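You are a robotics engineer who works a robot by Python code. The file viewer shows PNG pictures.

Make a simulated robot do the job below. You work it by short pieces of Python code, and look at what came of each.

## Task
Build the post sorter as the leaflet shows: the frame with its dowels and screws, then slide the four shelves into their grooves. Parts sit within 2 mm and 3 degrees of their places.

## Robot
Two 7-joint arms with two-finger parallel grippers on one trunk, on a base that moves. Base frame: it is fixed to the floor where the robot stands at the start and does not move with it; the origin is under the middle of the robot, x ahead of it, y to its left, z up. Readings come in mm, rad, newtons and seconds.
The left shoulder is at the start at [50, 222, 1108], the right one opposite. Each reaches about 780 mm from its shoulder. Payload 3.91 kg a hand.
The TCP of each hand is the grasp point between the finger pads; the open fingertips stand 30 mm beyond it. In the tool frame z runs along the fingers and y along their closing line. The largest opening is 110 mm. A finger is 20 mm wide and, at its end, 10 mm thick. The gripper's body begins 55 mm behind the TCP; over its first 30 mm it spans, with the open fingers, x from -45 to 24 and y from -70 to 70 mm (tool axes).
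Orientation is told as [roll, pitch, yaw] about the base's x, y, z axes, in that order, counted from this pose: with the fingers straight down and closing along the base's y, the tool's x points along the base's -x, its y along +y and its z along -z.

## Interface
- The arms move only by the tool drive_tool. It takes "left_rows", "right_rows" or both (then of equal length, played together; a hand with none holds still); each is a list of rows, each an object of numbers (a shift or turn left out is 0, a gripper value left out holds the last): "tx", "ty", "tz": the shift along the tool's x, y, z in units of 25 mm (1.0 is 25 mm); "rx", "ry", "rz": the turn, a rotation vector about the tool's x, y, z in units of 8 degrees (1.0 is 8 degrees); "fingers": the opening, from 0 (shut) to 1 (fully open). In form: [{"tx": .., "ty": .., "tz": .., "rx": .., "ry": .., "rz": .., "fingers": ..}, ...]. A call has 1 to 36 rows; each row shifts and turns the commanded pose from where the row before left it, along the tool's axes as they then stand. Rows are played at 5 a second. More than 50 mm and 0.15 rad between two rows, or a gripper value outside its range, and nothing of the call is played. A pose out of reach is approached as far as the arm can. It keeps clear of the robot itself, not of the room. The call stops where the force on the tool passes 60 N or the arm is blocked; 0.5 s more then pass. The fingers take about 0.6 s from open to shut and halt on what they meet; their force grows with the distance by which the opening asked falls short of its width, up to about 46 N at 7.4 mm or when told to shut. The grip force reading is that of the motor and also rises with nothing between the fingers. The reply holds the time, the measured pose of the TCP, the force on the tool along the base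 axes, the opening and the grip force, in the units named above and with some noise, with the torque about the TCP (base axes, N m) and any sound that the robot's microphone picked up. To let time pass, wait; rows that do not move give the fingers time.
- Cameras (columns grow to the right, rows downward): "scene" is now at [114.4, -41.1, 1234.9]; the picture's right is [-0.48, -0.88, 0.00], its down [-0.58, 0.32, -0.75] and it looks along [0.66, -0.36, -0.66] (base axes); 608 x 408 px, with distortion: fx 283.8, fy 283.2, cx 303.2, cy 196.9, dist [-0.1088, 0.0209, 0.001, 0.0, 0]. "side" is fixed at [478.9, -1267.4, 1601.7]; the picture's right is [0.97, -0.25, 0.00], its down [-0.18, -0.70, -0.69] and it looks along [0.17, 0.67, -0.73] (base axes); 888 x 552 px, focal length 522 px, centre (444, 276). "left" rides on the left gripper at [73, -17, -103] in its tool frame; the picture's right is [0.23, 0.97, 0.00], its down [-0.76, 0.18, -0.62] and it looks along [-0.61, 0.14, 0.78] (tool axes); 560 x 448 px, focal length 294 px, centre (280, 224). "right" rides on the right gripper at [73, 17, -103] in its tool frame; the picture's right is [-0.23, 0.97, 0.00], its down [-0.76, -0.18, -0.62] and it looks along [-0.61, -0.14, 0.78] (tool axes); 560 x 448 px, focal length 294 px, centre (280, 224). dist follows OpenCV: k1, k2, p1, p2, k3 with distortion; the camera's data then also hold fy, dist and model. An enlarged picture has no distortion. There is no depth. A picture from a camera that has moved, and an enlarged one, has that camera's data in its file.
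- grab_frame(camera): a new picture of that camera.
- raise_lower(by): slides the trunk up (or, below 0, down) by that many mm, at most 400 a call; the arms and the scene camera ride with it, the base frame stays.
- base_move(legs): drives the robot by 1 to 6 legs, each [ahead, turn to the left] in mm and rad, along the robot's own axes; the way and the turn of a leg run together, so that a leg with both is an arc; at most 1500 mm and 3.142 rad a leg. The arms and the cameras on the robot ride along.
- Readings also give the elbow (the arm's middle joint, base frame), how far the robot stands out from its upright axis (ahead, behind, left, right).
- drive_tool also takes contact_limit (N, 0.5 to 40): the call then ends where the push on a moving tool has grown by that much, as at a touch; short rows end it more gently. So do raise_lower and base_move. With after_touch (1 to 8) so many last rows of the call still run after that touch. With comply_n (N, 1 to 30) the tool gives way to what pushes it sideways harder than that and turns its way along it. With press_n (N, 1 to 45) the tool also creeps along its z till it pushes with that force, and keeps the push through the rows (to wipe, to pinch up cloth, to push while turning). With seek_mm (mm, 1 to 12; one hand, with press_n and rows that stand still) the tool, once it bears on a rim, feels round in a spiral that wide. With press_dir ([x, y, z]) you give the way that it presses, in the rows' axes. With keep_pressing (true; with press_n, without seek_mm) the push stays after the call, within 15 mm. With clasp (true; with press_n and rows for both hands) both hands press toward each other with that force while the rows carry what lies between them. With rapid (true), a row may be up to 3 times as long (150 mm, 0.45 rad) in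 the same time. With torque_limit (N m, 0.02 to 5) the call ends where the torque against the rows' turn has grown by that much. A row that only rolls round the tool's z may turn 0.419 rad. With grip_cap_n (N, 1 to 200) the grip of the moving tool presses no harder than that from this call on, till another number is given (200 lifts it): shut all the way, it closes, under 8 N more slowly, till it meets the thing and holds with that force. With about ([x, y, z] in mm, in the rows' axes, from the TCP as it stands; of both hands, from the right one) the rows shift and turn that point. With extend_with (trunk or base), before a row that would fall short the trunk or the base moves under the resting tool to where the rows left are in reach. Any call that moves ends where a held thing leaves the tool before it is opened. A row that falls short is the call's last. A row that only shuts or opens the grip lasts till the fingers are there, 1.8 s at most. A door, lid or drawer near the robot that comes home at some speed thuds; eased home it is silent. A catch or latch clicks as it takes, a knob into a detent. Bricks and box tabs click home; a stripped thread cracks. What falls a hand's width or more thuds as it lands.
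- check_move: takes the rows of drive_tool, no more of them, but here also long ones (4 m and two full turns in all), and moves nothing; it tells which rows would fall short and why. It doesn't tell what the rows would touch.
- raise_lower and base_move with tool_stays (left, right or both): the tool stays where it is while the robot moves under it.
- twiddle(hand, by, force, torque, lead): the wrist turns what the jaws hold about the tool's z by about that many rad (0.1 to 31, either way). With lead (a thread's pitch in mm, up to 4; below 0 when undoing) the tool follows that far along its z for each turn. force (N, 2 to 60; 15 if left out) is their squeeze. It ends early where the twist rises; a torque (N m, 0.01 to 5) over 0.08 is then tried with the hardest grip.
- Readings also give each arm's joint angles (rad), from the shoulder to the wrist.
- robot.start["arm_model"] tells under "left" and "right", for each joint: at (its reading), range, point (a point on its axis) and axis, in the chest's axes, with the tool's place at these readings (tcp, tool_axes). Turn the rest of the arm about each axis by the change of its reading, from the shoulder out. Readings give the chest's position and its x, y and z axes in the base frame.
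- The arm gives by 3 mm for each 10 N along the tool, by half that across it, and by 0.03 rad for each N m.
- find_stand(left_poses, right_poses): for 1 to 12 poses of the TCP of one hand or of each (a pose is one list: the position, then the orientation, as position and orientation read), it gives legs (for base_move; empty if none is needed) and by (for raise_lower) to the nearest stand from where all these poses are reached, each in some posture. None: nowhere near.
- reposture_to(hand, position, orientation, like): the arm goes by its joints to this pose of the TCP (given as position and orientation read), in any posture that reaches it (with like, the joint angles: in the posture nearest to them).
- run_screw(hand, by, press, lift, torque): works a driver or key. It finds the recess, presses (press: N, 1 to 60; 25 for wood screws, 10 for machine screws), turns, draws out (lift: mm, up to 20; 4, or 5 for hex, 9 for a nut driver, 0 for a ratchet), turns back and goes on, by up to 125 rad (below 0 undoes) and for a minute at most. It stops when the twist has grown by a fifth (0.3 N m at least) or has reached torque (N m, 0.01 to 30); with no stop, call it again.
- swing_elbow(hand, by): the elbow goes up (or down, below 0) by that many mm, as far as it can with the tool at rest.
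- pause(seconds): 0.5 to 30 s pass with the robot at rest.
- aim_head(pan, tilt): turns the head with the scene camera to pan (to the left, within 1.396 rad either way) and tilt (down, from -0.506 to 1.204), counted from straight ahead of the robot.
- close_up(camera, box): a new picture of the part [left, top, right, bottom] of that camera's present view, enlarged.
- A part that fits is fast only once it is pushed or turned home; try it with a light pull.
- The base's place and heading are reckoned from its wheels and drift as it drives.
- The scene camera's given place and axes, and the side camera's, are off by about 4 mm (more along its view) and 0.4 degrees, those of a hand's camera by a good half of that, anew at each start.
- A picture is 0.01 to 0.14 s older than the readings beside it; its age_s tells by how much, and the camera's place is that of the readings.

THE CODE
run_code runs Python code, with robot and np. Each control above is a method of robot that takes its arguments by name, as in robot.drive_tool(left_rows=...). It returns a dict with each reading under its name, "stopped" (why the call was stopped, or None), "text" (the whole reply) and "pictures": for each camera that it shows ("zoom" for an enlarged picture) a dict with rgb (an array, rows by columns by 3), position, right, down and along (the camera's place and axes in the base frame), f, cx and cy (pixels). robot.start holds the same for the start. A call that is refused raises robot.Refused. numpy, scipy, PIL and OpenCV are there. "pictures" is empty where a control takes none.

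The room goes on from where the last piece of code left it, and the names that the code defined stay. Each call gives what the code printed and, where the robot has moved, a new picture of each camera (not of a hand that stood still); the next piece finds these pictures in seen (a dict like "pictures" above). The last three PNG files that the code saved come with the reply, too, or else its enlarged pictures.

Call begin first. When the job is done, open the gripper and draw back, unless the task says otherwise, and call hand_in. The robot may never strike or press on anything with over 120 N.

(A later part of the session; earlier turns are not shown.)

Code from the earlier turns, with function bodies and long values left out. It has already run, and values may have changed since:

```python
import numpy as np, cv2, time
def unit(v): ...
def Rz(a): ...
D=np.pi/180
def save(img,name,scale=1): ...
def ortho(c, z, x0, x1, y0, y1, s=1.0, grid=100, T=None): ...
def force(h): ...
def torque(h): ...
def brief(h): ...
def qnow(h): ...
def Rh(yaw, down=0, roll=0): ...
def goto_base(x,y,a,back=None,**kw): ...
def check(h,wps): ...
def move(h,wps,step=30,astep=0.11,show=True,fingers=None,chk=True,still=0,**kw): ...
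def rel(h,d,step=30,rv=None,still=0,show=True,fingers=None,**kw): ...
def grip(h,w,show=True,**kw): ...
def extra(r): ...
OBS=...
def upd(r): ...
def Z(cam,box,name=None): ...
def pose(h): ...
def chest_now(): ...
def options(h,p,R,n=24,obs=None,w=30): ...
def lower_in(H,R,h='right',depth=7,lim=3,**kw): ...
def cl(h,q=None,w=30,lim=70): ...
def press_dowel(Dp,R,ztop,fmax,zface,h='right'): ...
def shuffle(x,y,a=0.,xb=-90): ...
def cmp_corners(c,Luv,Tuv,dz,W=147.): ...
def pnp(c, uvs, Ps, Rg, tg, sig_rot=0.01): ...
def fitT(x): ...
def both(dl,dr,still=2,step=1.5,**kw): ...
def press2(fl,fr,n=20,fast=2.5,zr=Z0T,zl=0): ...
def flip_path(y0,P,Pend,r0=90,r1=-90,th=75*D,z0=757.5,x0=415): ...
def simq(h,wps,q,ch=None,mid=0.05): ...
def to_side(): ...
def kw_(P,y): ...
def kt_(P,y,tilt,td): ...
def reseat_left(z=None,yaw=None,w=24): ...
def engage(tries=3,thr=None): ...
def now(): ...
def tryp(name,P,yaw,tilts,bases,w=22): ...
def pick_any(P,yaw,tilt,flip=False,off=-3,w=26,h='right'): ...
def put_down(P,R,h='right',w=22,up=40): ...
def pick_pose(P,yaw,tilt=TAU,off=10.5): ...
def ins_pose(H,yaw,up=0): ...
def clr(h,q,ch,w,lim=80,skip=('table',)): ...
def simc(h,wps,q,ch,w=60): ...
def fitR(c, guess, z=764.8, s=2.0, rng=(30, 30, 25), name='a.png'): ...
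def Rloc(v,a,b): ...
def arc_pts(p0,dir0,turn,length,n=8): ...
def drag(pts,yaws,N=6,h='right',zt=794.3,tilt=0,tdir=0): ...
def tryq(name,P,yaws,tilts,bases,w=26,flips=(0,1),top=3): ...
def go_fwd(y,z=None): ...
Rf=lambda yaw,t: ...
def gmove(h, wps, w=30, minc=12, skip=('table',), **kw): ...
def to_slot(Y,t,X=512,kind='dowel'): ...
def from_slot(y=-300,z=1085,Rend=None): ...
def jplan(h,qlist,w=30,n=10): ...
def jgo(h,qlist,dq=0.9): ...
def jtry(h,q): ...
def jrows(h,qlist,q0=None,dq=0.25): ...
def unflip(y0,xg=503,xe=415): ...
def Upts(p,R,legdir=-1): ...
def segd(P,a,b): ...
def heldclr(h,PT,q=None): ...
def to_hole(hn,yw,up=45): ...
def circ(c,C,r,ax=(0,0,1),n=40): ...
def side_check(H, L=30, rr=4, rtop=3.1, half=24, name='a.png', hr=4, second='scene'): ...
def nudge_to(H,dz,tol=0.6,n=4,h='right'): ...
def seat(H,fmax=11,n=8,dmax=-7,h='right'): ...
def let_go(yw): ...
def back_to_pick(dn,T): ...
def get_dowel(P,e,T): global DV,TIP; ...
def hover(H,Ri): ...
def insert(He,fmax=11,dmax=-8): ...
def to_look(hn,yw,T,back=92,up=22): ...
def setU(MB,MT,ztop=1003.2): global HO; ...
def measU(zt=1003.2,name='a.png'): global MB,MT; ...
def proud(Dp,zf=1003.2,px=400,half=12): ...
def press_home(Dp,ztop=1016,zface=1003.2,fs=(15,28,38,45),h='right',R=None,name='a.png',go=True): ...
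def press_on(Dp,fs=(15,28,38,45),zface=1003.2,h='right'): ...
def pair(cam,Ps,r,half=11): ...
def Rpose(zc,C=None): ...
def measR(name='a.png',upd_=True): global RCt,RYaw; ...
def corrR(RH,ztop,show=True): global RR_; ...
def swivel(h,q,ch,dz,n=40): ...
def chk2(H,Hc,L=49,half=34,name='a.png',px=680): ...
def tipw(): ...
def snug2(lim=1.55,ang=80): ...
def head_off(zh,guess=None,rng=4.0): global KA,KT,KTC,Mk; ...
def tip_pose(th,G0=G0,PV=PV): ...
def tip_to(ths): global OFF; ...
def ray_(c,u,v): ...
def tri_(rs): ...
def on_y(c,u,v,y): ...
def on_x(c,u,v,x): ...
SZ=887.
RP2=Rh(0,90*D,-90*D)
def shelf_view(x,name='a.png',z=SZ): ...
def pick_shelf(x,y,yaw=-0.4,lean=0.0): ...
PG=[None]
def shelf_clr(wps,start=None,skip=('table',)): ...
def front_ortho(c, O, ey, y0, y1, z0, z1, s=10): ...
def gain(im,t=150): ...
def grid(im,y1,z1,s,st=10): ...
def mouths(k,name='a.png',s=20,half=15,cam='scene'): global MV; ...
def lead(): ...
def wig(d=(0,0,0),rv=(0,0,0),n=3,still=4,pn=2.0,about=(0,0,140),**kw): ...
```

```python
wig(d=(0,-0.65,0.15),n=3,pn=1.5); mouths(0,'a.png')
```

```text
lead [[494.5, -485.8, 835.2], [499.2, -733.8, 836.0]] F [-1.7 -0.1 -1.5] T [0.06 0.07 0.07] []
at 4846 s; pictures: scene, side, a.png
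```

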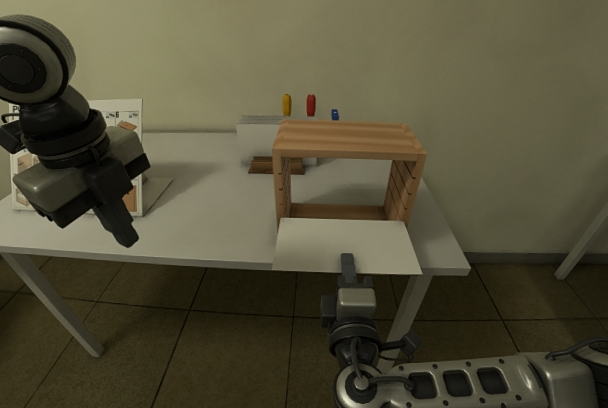

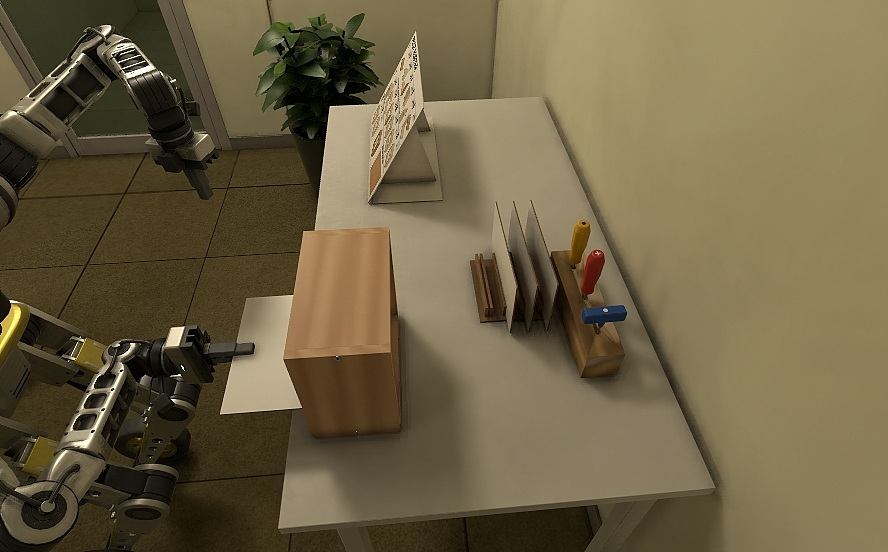

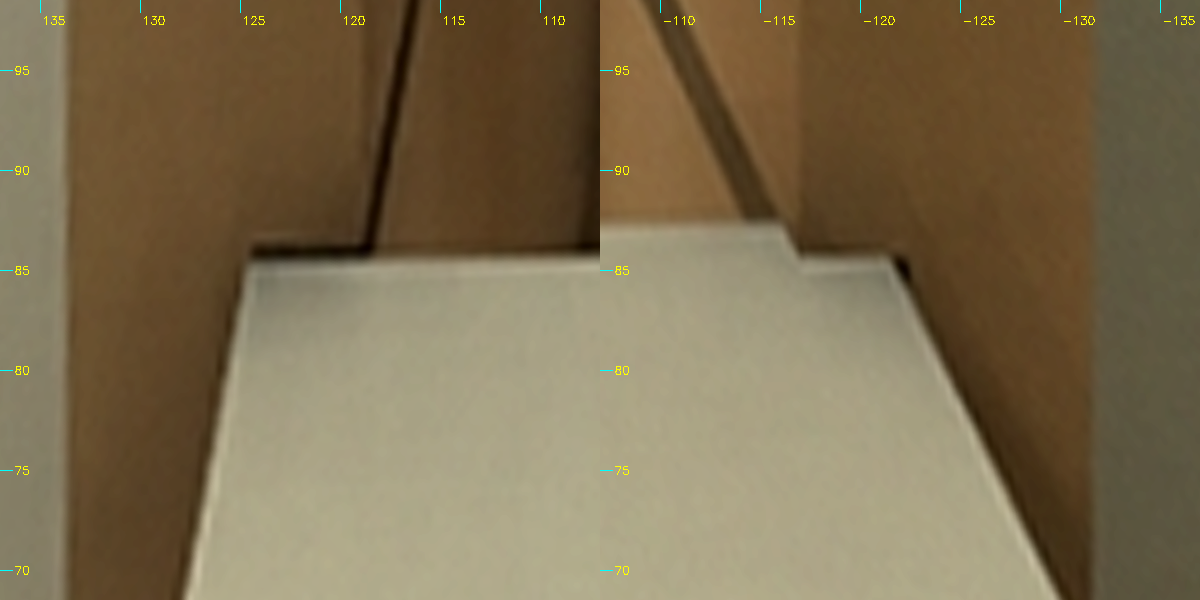

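```python
wig(d=(0,-1.1,0.1),rv=(0.05,0,0),n=4,pn=1.5); mouths(0,'a.png')
```

```text
lead [[496.7, -487.0, 834.1], [501.6, -735.0, 835.3]] F [-0.7  0.8 -0.7] T [0.06 0.08 0.11] []
at 4848 s; pictures: scene, side, a.png
```

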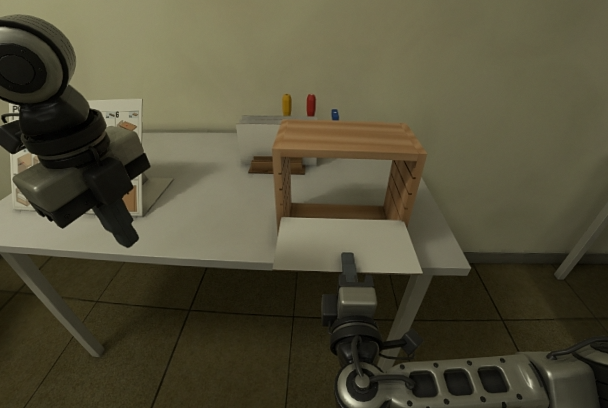

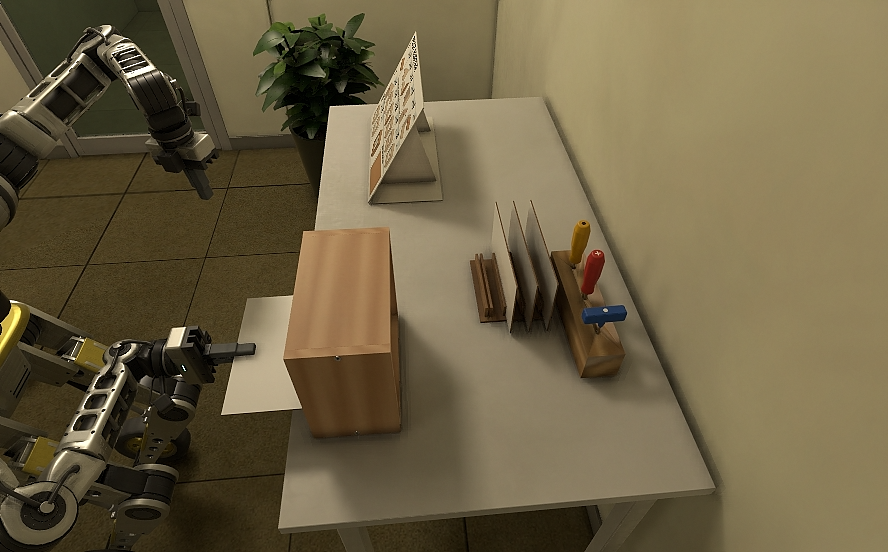

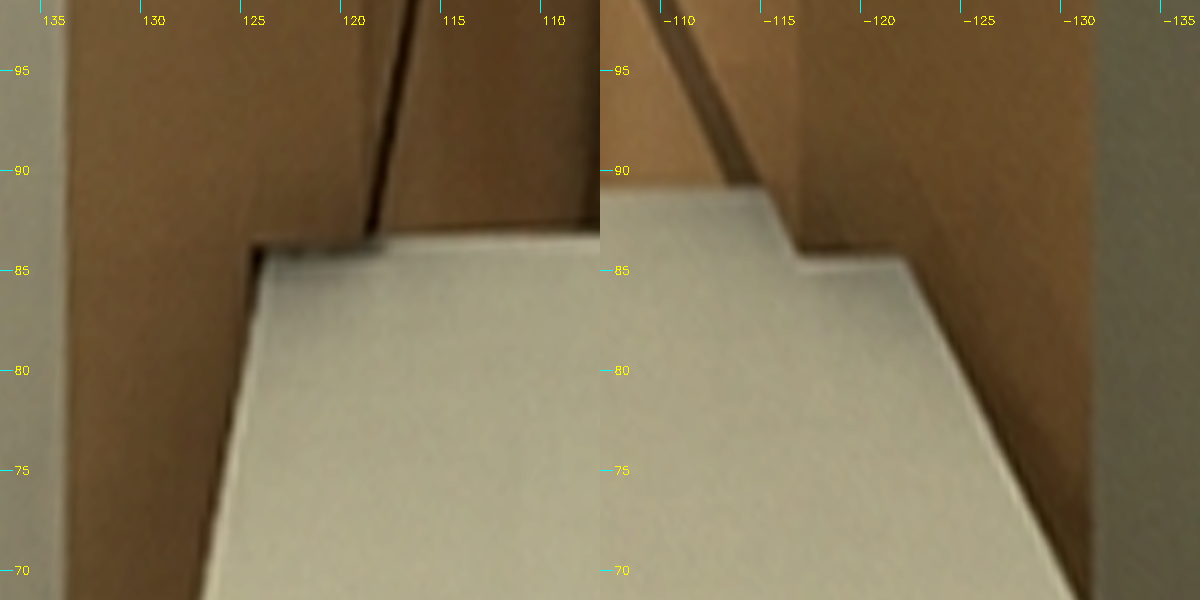

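```python
F0=np.array([0,0,-0.9]); T0=np.array([0,0.06,0])
def slide(n,step=6,fmax=3.6,xend=None):
    for i in range(n):
        F=force('right')-F0; T=torque('right')-T0; p,R=pose('right'); ex=unit(R[:,2]*[1,1,0])
        db=lambda v,t: np.sign(v)*max(0,abs(v)-t)
        d=ex*step+np.array([0,np.clip(db(F[1],0.7)*0.2,-0.8,0.8),np.clip(db(F[2],0.7)*0.2,-0.8,0.8)])
        rv=np.array([np.clip(db(T[k],0.05)*1.2,-0.3,0.3) for k in range(3)])
        t=R.T@d/25; w=R.T@rv/8; m=max(2,int(np.ceil(step/2)))
        rows=[dict(tx=float(t[0]/m),ty=float(t[1]/m),tz=float(t[2]/m),rx=float(w[0]/m),ry=float(w[1]/m),rz=float(w[2]/m)) for j in range(m)]+[dict(tx=0.0)]*3
        r=upd(robot.drive_tool(right_rows=rows,contact_limit=fmax)); p,R=pose('right')
        print(np.round(p,1),'yaw',round(np.degrees(np.arctan2(R[1,2],R[0,2])),2),'pit',round(np.degrees(R[2,2]),2),np.round(force('right')-F0,1),np.round(torque('right')-T0,2),'STOP' if r['stopped'] else '')
        if r['stopped'] or force('right')[0]<-fmax or (xend and p[0]>xend): break
    return r
wig(d=(2,0,0),rv=(0,0,-0.5),n=4,pn=0)
slide(5,step=5); mouths(0,'a.png')
```

```text
lead [[499.3, -486.8, 835.3], [500.7, -734.8, 835.5]] F [-0.1  1.2 -0.7] T [0.01 0.06 0.13] []
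[ 365.8 -611.5  835.2] yaw 0.17 pit 0.13 [-0.6  0.8  0. ] [0.04 0.03 0.02] 
[ 372.8 -610.   835.5] yaw 0.17 pit 0.13 [ 0.2 -0.4  0. ] [-0.    0.   -0.02] 
[ 376.6 -611.1  835.5] yaw 0.17 pit 0.13 [-1.1  0.8 -0.6] [0.04 0.05 0.02] 
[ 380.4 -609.8  834.7] yaw 0.05 pit -0.05 [ 0.9 -0.  -0.5] [0.01 0.08 0.01] 
[ 387.6 -612.1  835.7] yaw 0.05 pit -0.05 [-0.3 -0.1 -1.4] [0.03 0.12 0.02]
at 4857 s; pictures: scene, right, side, a.png
```

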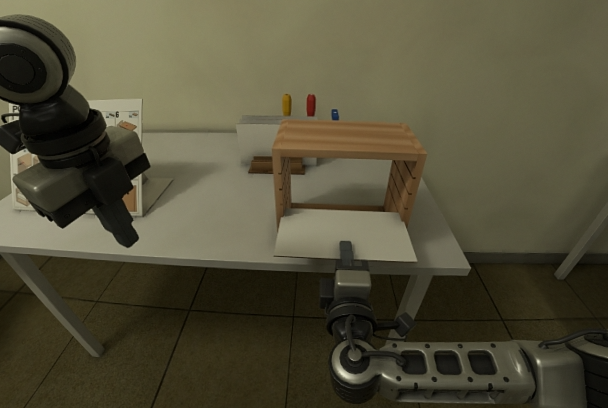

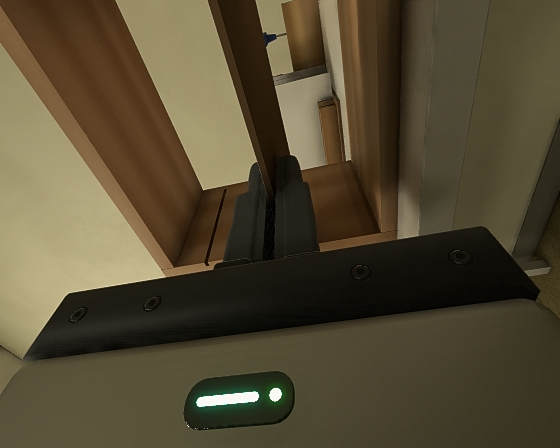

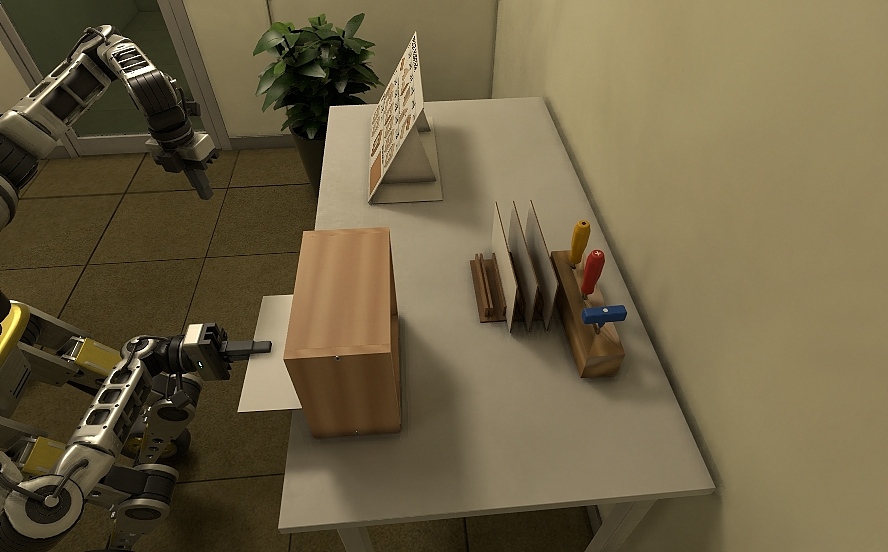

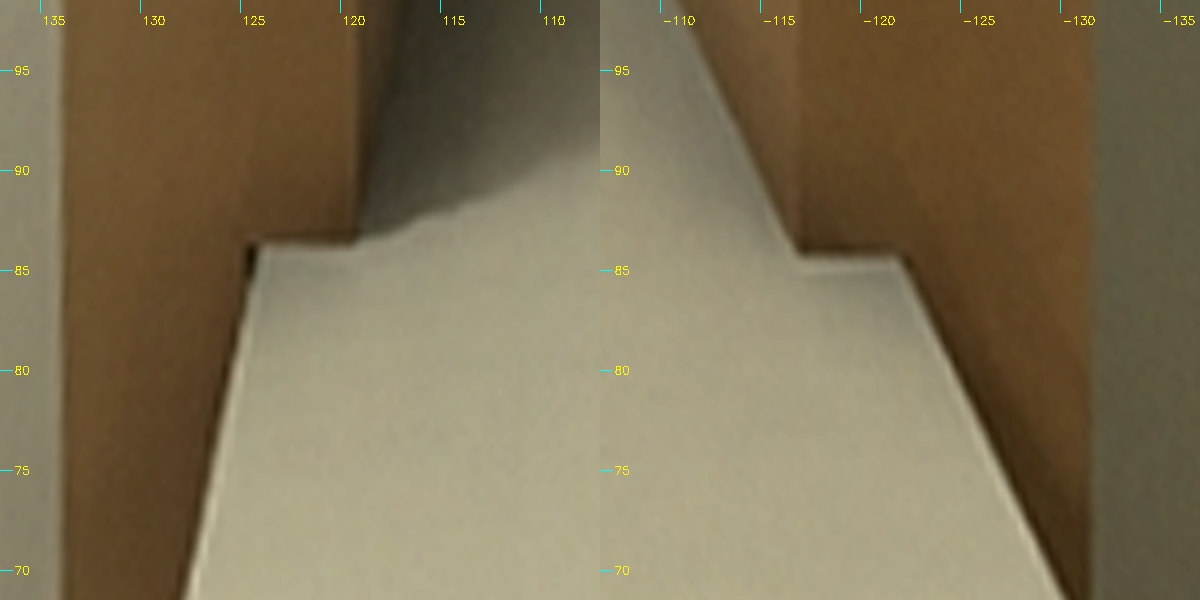

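```python
r=slide(11,step=9,xend=474)
if not r['stopped']: r=slide(7,step=4,fmax=2.5,xend=500)
mouths(0,'a.png')
```

```text
[ 394.6 -610.9  835. ] yaw 0.05 pit 0.13 [ 0.3 -0.8 -0.1] [ 0.01 -0.02 -0.01] 
[ 404.4 -610.9  835.6] yaw 0.57 pit 0.07 [-1.   0.4 -0.6] [0.   0.04 0.04] 
[ 414.2 -611.2  834.8] yaw 0.57 pit -0.05 [-0.5 -1.  -0.8] [0.05 0.05 0.01] 
[ 422.7 -611.8  835.8] yaw 0.57 pit -0.16 [-0.4 -0.8 -2.2] [ 0.03  0.07 -0.03] 
[ 432.2 -611.8  834.9] yaw 0.63 pit -0.05 [-0.3  0.5  0.7] [ 0.01  0.02 -0.02] 
[ 440.8 -612.3  835.6] yaw 0.63 pit -0.05 [ 0.  -0.1 -0.1] [-0.01 -0.    0.04] 
[ 449.6 -611.8  834.2] yaw 0.51 pit -0.05 [-0.3 -1.1  0.9] [-0.01  0.01 -0.05] 
[ 458.6 -609.4  833.9] yaw 0.51 pit 0.07 [-1.6 -2.9  0.3] [ 0.02 -0.03 -0.03] 
[ 467.4 -610.4  835.9] yaw 0.63 pit -0.05 [ 0.1 -0.6  0. ] [0.02 0.01 0.  ] 
[ 476.3 -610.1  836.2] yaw 0.63 pit -0.05 [ 0.  -0.2  0. ] [ 0.03 -0.    0.01] 
[ 480.1 -611.4  835.4] yaw 0.63 pit -0.05 [-1.   0.2 -0.1] [-0.01  0.02  0.02] 
[ 484.8 -611.9  833.7] yaw 0.63 pit -0.05 [-0.   0.1  0.4] [ 0.   -0.03  0.  ] 
[ 484.8 -612.   833.6] yaw 0.63 pit -0.05 [ 0.1 -0.2  1. ] [0.02 0.01 0.02] STOP
at 4878 s; pictures: scene, right, side, a.png
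```

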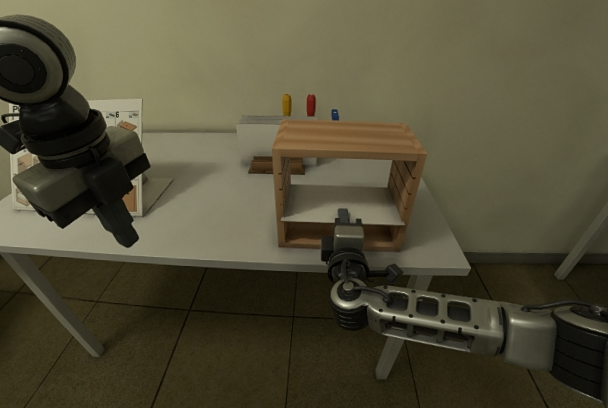

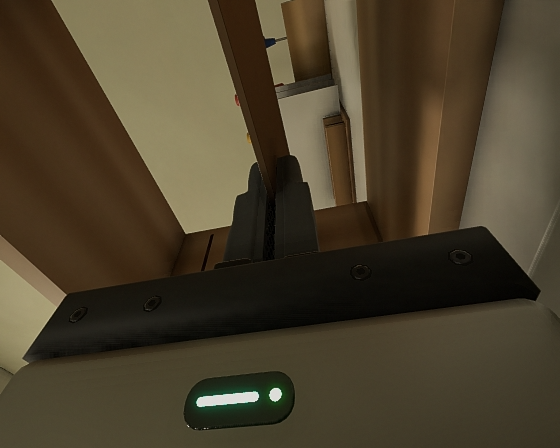

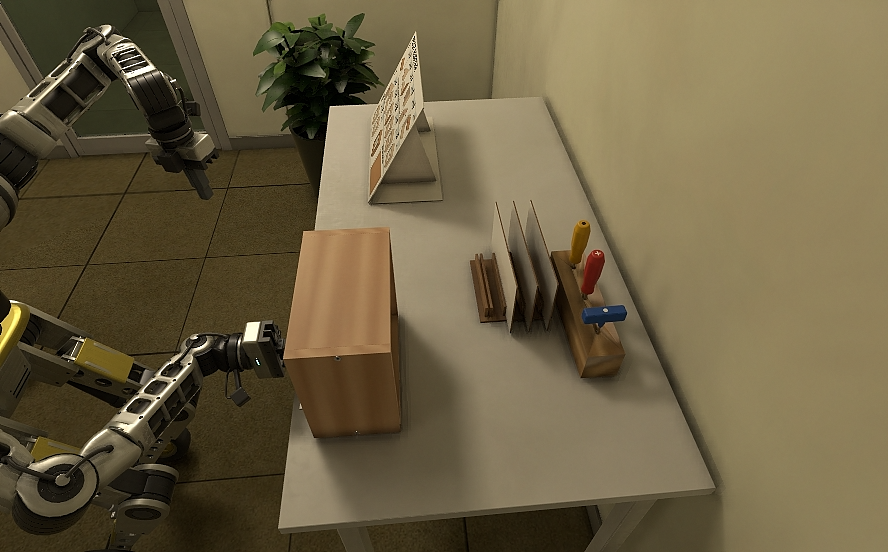

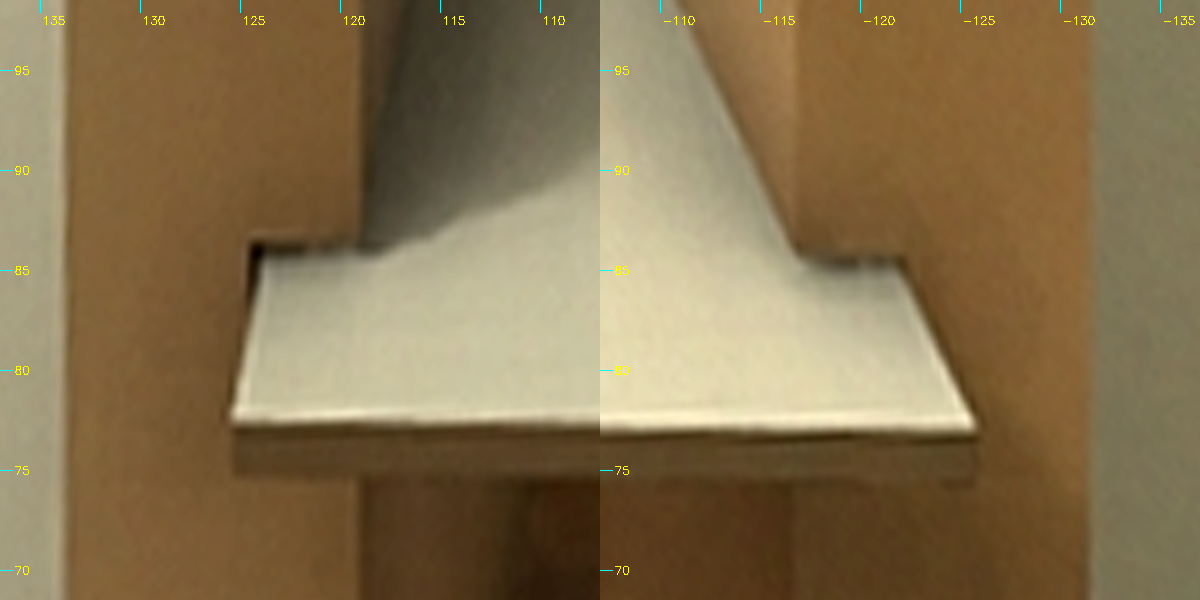

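```python
for i in range(3):
    r=wig(d=(1.8,0,0),n=3,still=3,pn=0,contact_limit=8)
mouths(0,'a.png')
```

```text
lead [[624.0, -485.2, 833.7], [626.7, -733.1, 833.9]] F [-0.6 -0.5  0.8] T [0.04 0.04 0.01] []
lead [[625.9, -485.5, 834.5], [628.6, -733.5, 834.7]] F [-0.2 -0.   0.2] T [ 0.01  0.07 -0.02] []
lead [[628.5, -486.1, 834.8], [631.2, -734.1, 835.0]] F [-0.9 -0.4  0.2] T [0.05 0.05 0.02] []
at 4882 s; pictures: scene, right, side, a.png
```

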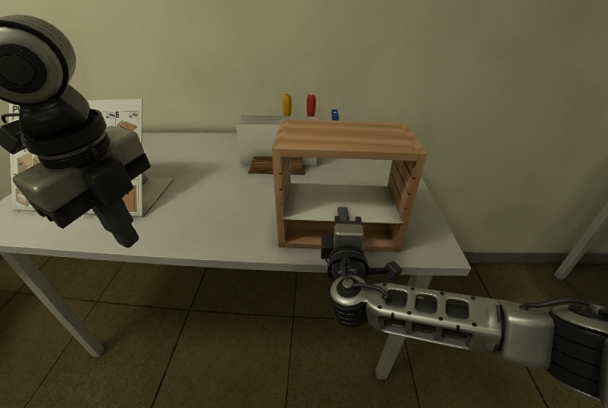

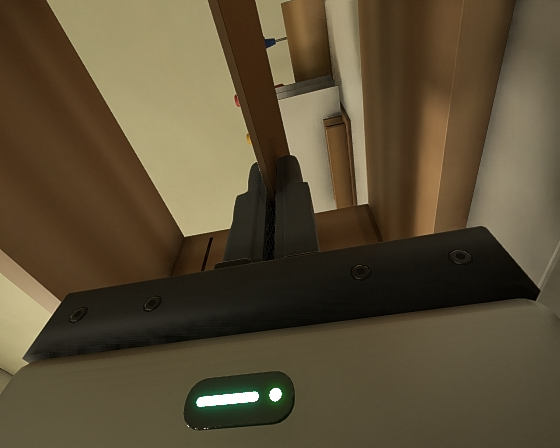

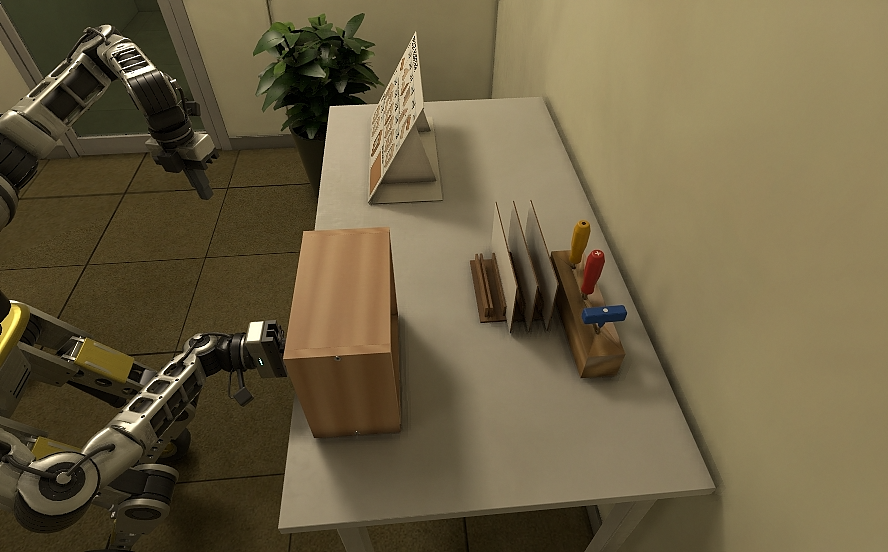

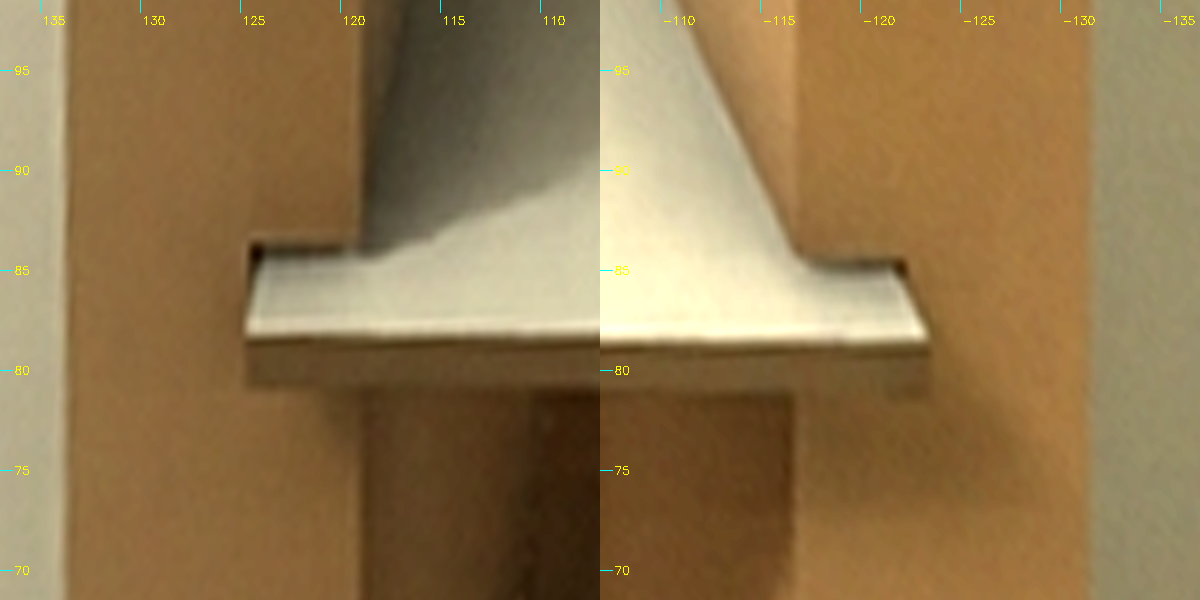

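```python
def home(n=7):
    for i in range(n):
        r=wig(d=(1.6,0,0),n=3,still=3,pn=0,contact_limit=8)
        if force('right')[0]<-2.2: break
home(); mouths(0,'a.png')
```

```text
lead [[629.8, -486.6, 834.6], [632.5, -734.5, 835.1]] F [ 0.  -0.6 -1.2] T [-0.01  0.04 -0.03] []
lead [[632.2, -485.0, 834.5], [634.9, -733.0, 835.0]] F [ 0.1 -0.7 -1.8] T [-0.03  0.07 -0.03] []
lead [[633.6, -485.2, 833.8], [636.3, -733.2, 834.0]] F [0.3 0.2 0.1] T [0.05 0.06 0.  ] []
lead [[634.2, -486.3, 833.7], [636.9, -734.3, 833.9]] F [-1.   0.1  0.2] T [0.07 0.03 0.01] []
lead [[634.8, -486.4, 833.7], [637.0, -734.4, 833.9]] F [-4.7 -0.9  0.4] T [ 0.01  0.04 -0.03] []
at 4889 s; pictures: scene, right, side, a.png
```

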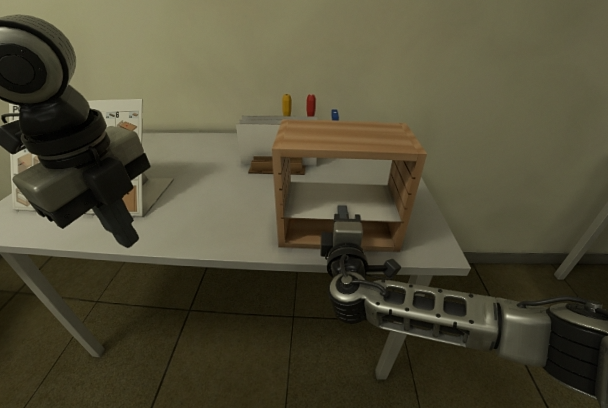

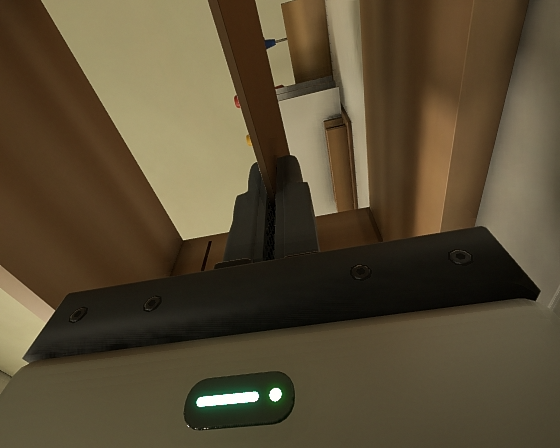

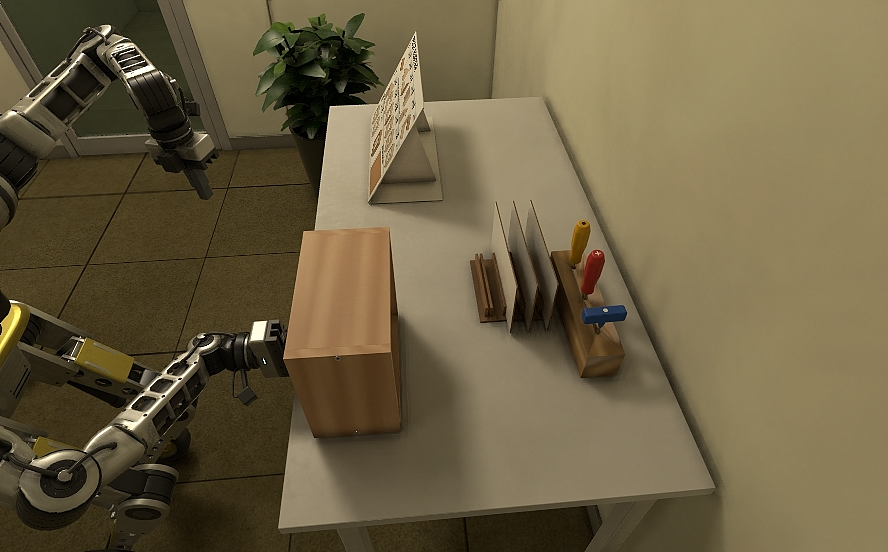

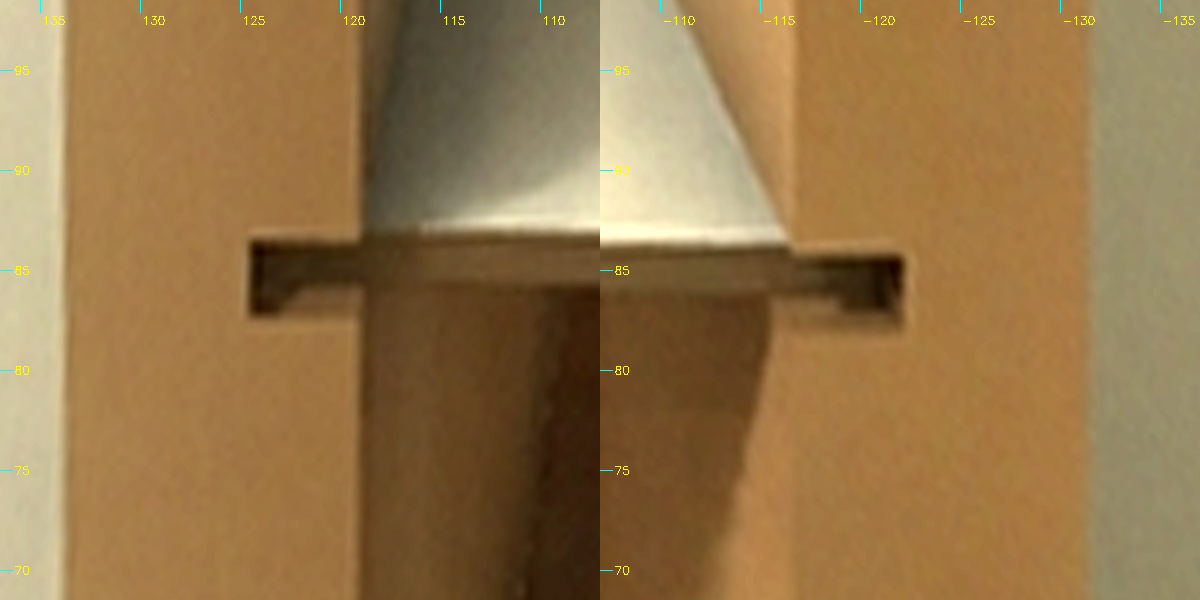

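```python
def release_shelf():
    F=force('right')
    if F[0]<-2: wig(d=(F[0]*0.2,0,0),n=2,still=2,pn=0)
    upd(robot.drive_tool(right_rows=[dict(fingers=float(x/110)) for x in (3,6,9,12,12,12)])); print(brief('right'))
    p,R=pose('right'); r=rel('right',-unit(R[:,2]*[1,1,0])*50,step=4,contact_limit=4)
release_shelf(); mouths(0,'a.png')
```

```text
lead [[634.8, -486.4, 833.7], [637.0, -734.4, 833.9]] F [-2.2 -0.7  0.8] T [ 0.05  0.05 -0.02] []
right p=[496.6, -612.1, 835.1] z=[1.0, 0.009, -0.001] x=[0.009, -1.0, 0.001] F=[0.5, 0.8, -0.5] T=[0.01, -0.02, -0.02] w=11.8 g=0.1
right p=[447.6, -612.2, 833.9] z=[1.0, 0.009, -0.001] x=[0.009, -1.0, 0.002] F=[0.6, -0.4, -0.3] T=[0.01, -0.01, -0.03] w=11.8 g=0.0
at 4895 s; pictures: scene, right, side, a.png
```

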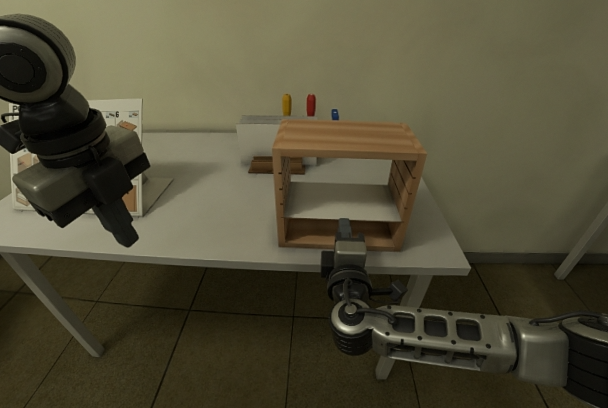

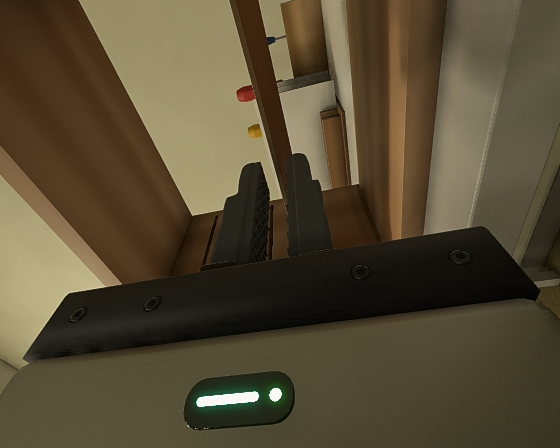

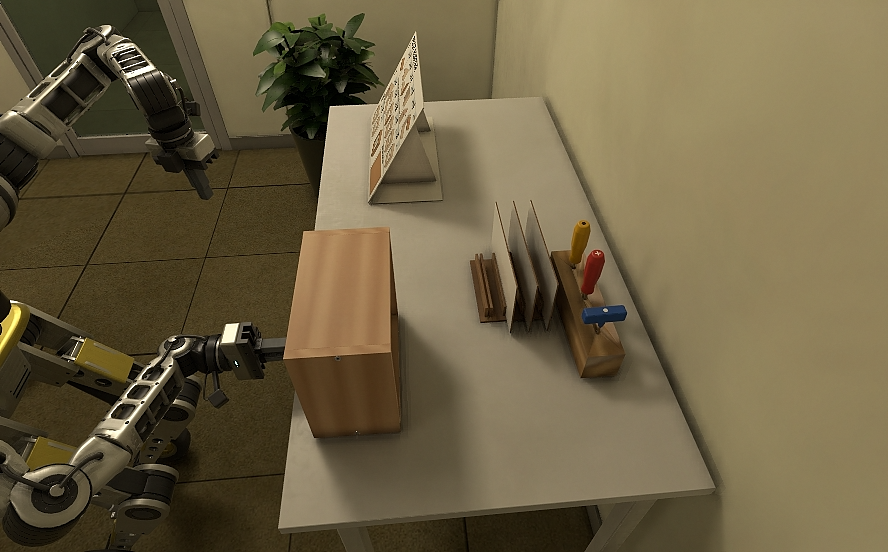

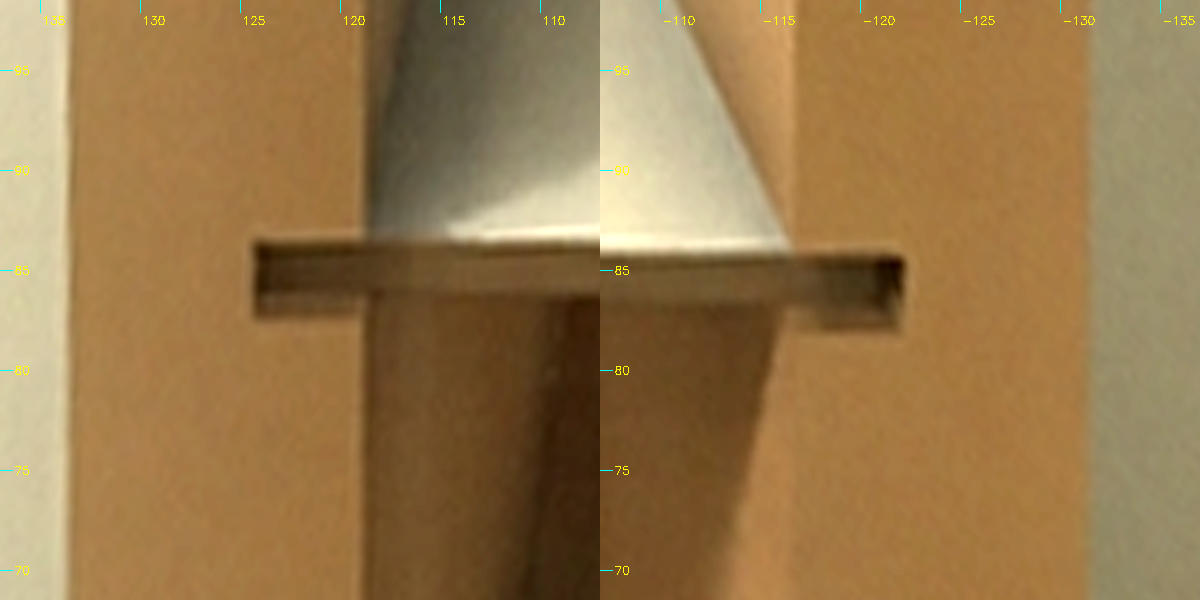

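```python
def to_pick():
    p=pose('right')[0]
    gmove('right',[([405,-660,p[2]+10],Rh(0,12*D,90*D)),([385,-760,max(900,p[2])],Rh(0,42*D,90*D)),([350,-830,1030],Rh(0,70*D,100*D))],w=12,astep=0.13)
    grip('right',22,show=False)
    r=upd(robot.raise_lower(by=1200-chest_now()[0][2])); print(pose('right')[0],pose('left')[0])
    r=goto_base(183,-335,65*D,back=False); print(extra(r)); return not r['stopped']
ok=to_pick(); print(brief('right'),qnow('right'))
OBS['rack']=([850,-562,750],[950,-308,890])
wps=[([740,-330,1120],Rh(35*D,80*D,170*D)),([830,-400,1060],Rh(10*D,88*D,235*D)),([868,-436,1000],RP2),([868,-436,950],RP2)]
simc('right',wps,qnow('right'),chest_now(),w=22); print(check('right',wps)['text'])
```

```text
right p=[352.1, -830.1, 1030.7] z=[0.335, 0.001, -0.942] x=[-0.164, -0.985, -0.059] F=[1.0, -0.2, -0.4] T=[-0.01, -0.03, -0.01] w=11.8 g=0.1 [ 1.5   1.02 -0.99  1.96  1.46 -1.86 -0.52] {}
[ 350.17 -829.69 1159.  ] [ 275.9  -321.55 1117.3 ]
legs [[0.0, 0.685], [355.79, 0.0], [0.0, 0.442]]
stopped None base [ 188.96 -335.87    1.11]
[]
right p=[627.8, -63.6, 1161.3] z=[0.152, 0.301, -0.941] x=[0.804, -0.592, -0.059] F=[-0.5, 0.3, -0.9] T=[0.03, -0.0, 0.03] w=22.1 g=0.1 [ 1.52  1.02 -1.    1.96  1.46 -1.86 -0.52]
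  [ 740 -330 1120] [ 1.44  1.98 -1.08  2.11  1.7  -1.72  0.48] 0.0 0.18 {} elb [ 617. -607. 1221.]
  [ 830 -400 1060] [ 1.    2.04 -1.1   1.71  1.79 -1.46  1.61] 0.0 0.34 {} elb [ 614. -600. 1270.]
  [ 868 -436 1000] [ 0.93  1.96 -1.27  1.48  1.84 -1.3   2.2 ] 0.0 0.54 {'rack': 78} elb [ 632. -584. 1260.]
  [ 868 -436  950] [ 0.94  1.91 -1.4   1.46  1.83 -1.17  2.2 ] 0.0 0.66 {'rack': 32, 'drv': 70} elb [ 640. -577. 1248.]
every row is in reach
at 4908 s; pictures: scene, right, left, side
```

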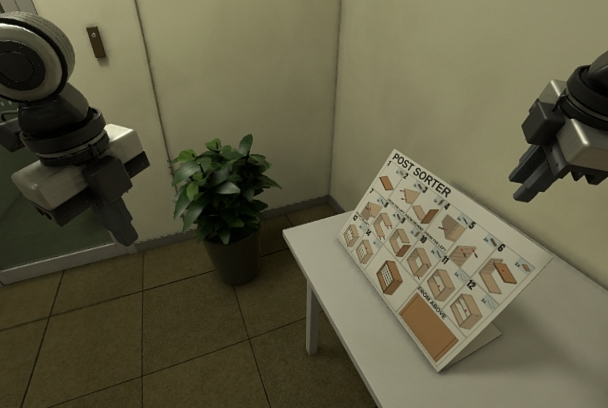

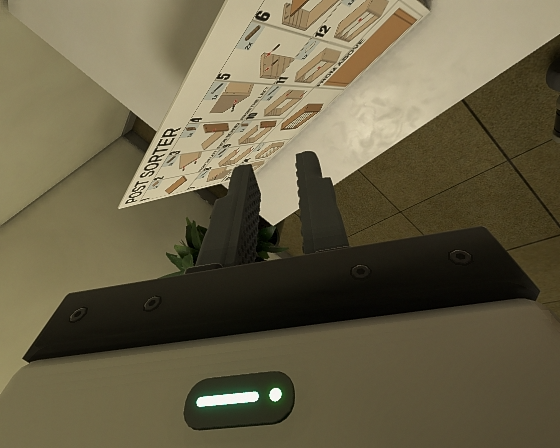

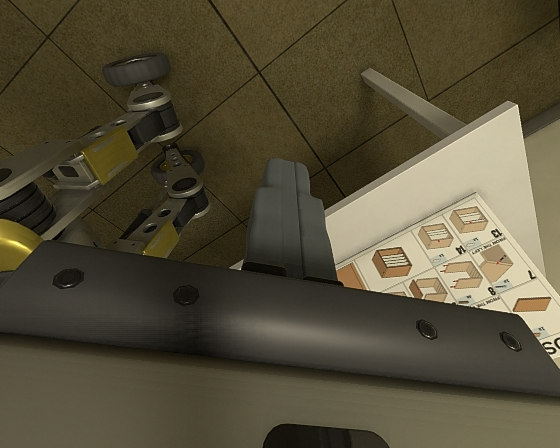

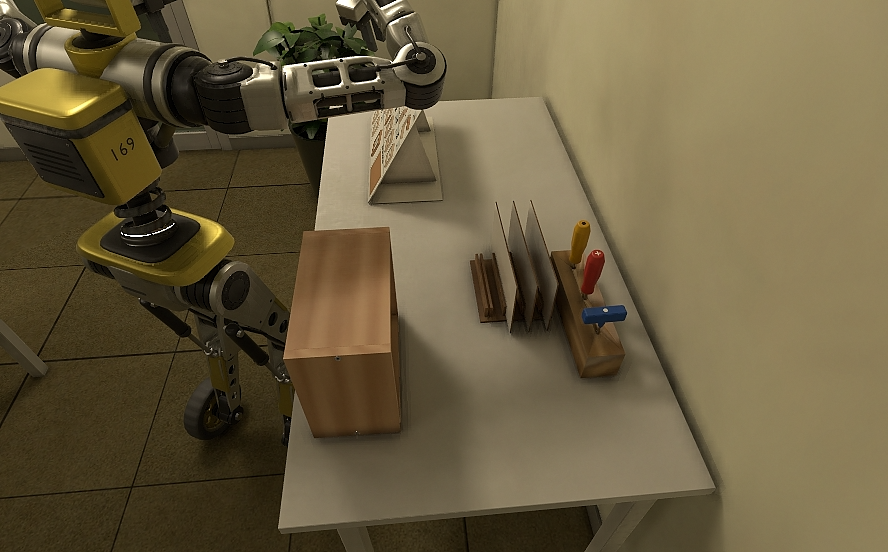

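```python
def look_rack(x):
    wps=[([740,-330,1120],Rh(35*D,80*D,170*D)),([810,-430,1070],Rh(10*D,88*D,235*D)),([x-45,-500,1010],RP2)]
    gmove('right',wps,w=22,astep=0.13)
    c=Z('right',[190,0,470,224]); im=ortho(c,SZ,x-30,x+95,-590,-420,6,10); save(gain(im),'a.png'); return (lambda u,v: np.array([x+95-v/6,-420-u/6,SZ]))
f_=look_rack(868)
```

```text
right p=[822.4, -499.0, 1010.2] z=[0.006, 0.002, -1.0] x=[-0.001, 1.0, 0.002] F=[-0.0, -1.1, 0.3] T=[-0.01, -0.0, -0.03] w=22.1 g=0.1 [ 1.3   2.19 -1.49  1.67  1.71 -1.42  2.15] {}
at 4916 s; pictures: scene, right, side, a.png
```

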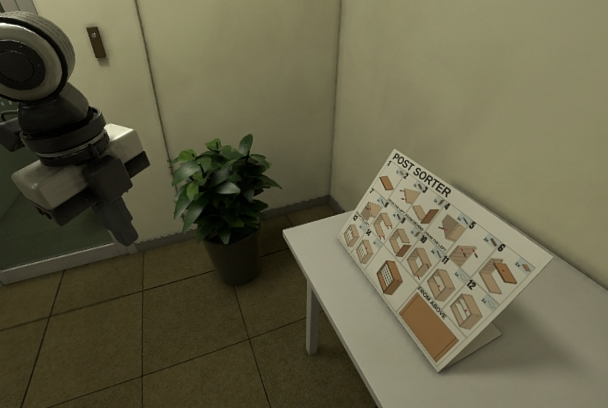

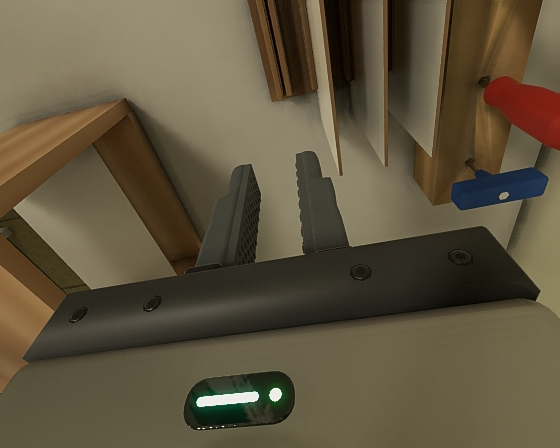

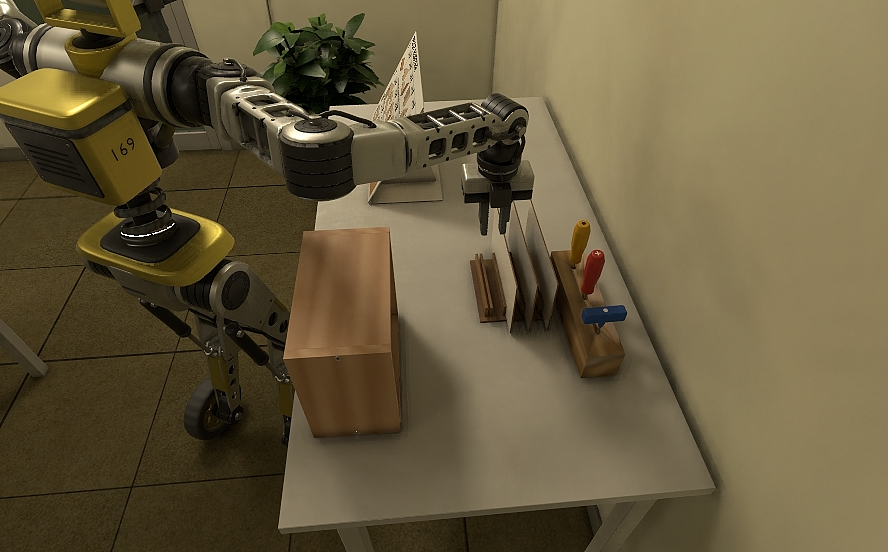

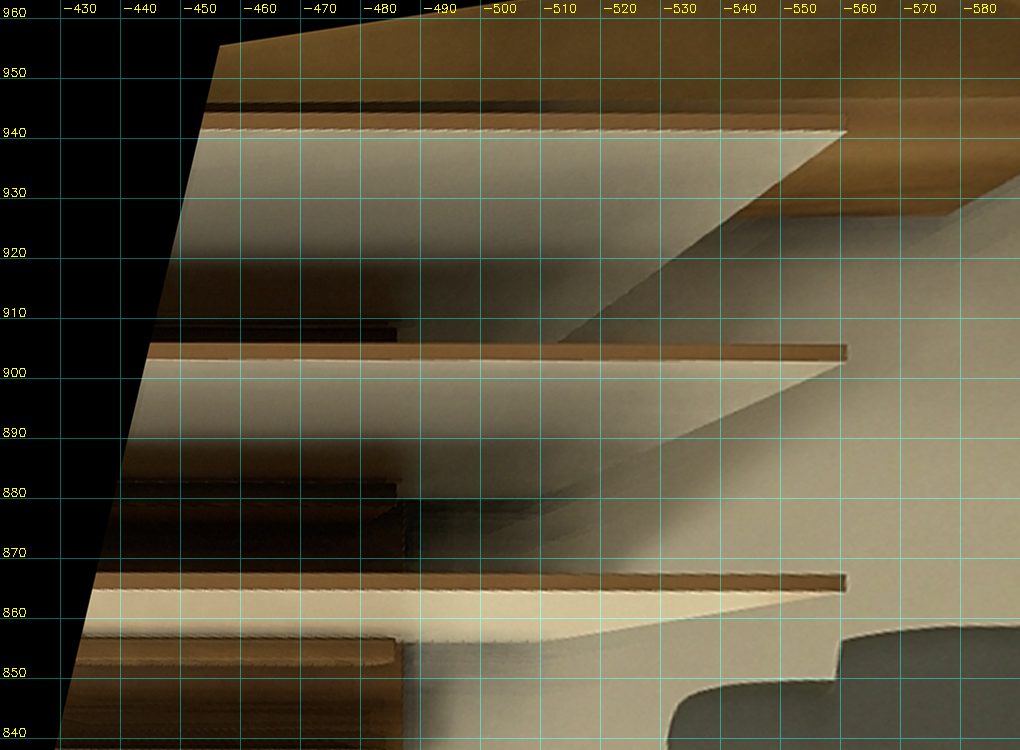

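```python
def take(x,y,yaw):
    gmove('right',[([x,y,975],Rz(yaw*D)@RP2),([x,y,935],Rz(yaw*D)@RP2)],w=22,astep=0.13,minc=5)
    if not pick_shelf(x,y,yaw): return False
    r=move('right',[([x-2,y,1060],Rz(yaw*D)@RP2)],step=12,contact_limit=6)
    return not r['stopped']
ok=take(866.2,-436.8,-0.2); print(ok,PG)
wps=[([800,-400,1130],Rh(5*D,88*D,245*D)),([730,-330,1165],Rh(25*D,80*D,190*D)),([660,-230,1180],Rh(45*D,72*D,140*D)),([600,-130,1180],Rh(64*D,66*D,90*D))]
shelf_clr(wps); print(check('right',wps)['text'])
```

```text
right p=[866.7, -437.8, 934.5] z=[0.002, 0.0, -1.0] x=[-0.001, 1.0, -0.0] F=[0.4, 0.2, -0.4] T=[0.0, 0.0, 0.0] w=22.1 g=0.1 [ 1.24  1.9  -1.62  1.47  1.72 -1.22  2.22] {'rack': 16, 'drv': 62}
settled 2 err [-0.92 -0.14 -0.8 ] 0.0038
right p=[866.6, -436.5, 889.7] z=[-0.003, -0.0, -1.0] x=[-0.001, 1.0, -0.0] F=[-1.7, 1.0, 0.5] T=[-0.01, 0.12, -0.05] w=2.1 g=45.7
right p=[866.1, -437.7, 949.3] z=[0.003, -0.003, -1.0] x=[0.001, 1.0, -0.003] F=[0.1, 0.2, -0.6] T=[-0.04, -0.02, 0.01] w=2.1 g=45.3
right p=[864.2, -435.6, 1060.1] z=[-0.005, 0.002, -1.0] x=[0.0, 1.0, 0.002] F=[0.4, -0.0, -1.4] T=[0.0, 0.0, 0.0] w=2.1 g=46.4
True [array([ 866.6 , -436.55,  889.7 ])]
  shelf [ 800. -400. 1130.] {'rack': 37}
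  shelf [ 730. -330. 1165.] {}
  shelf [ 660. -230. 1180.] {'leaf': 42}
  shelf [ 600. -130. 1180.] {'leaf': 27}
every row is in reach
at 4932 s; pictures: scene, right, side
```

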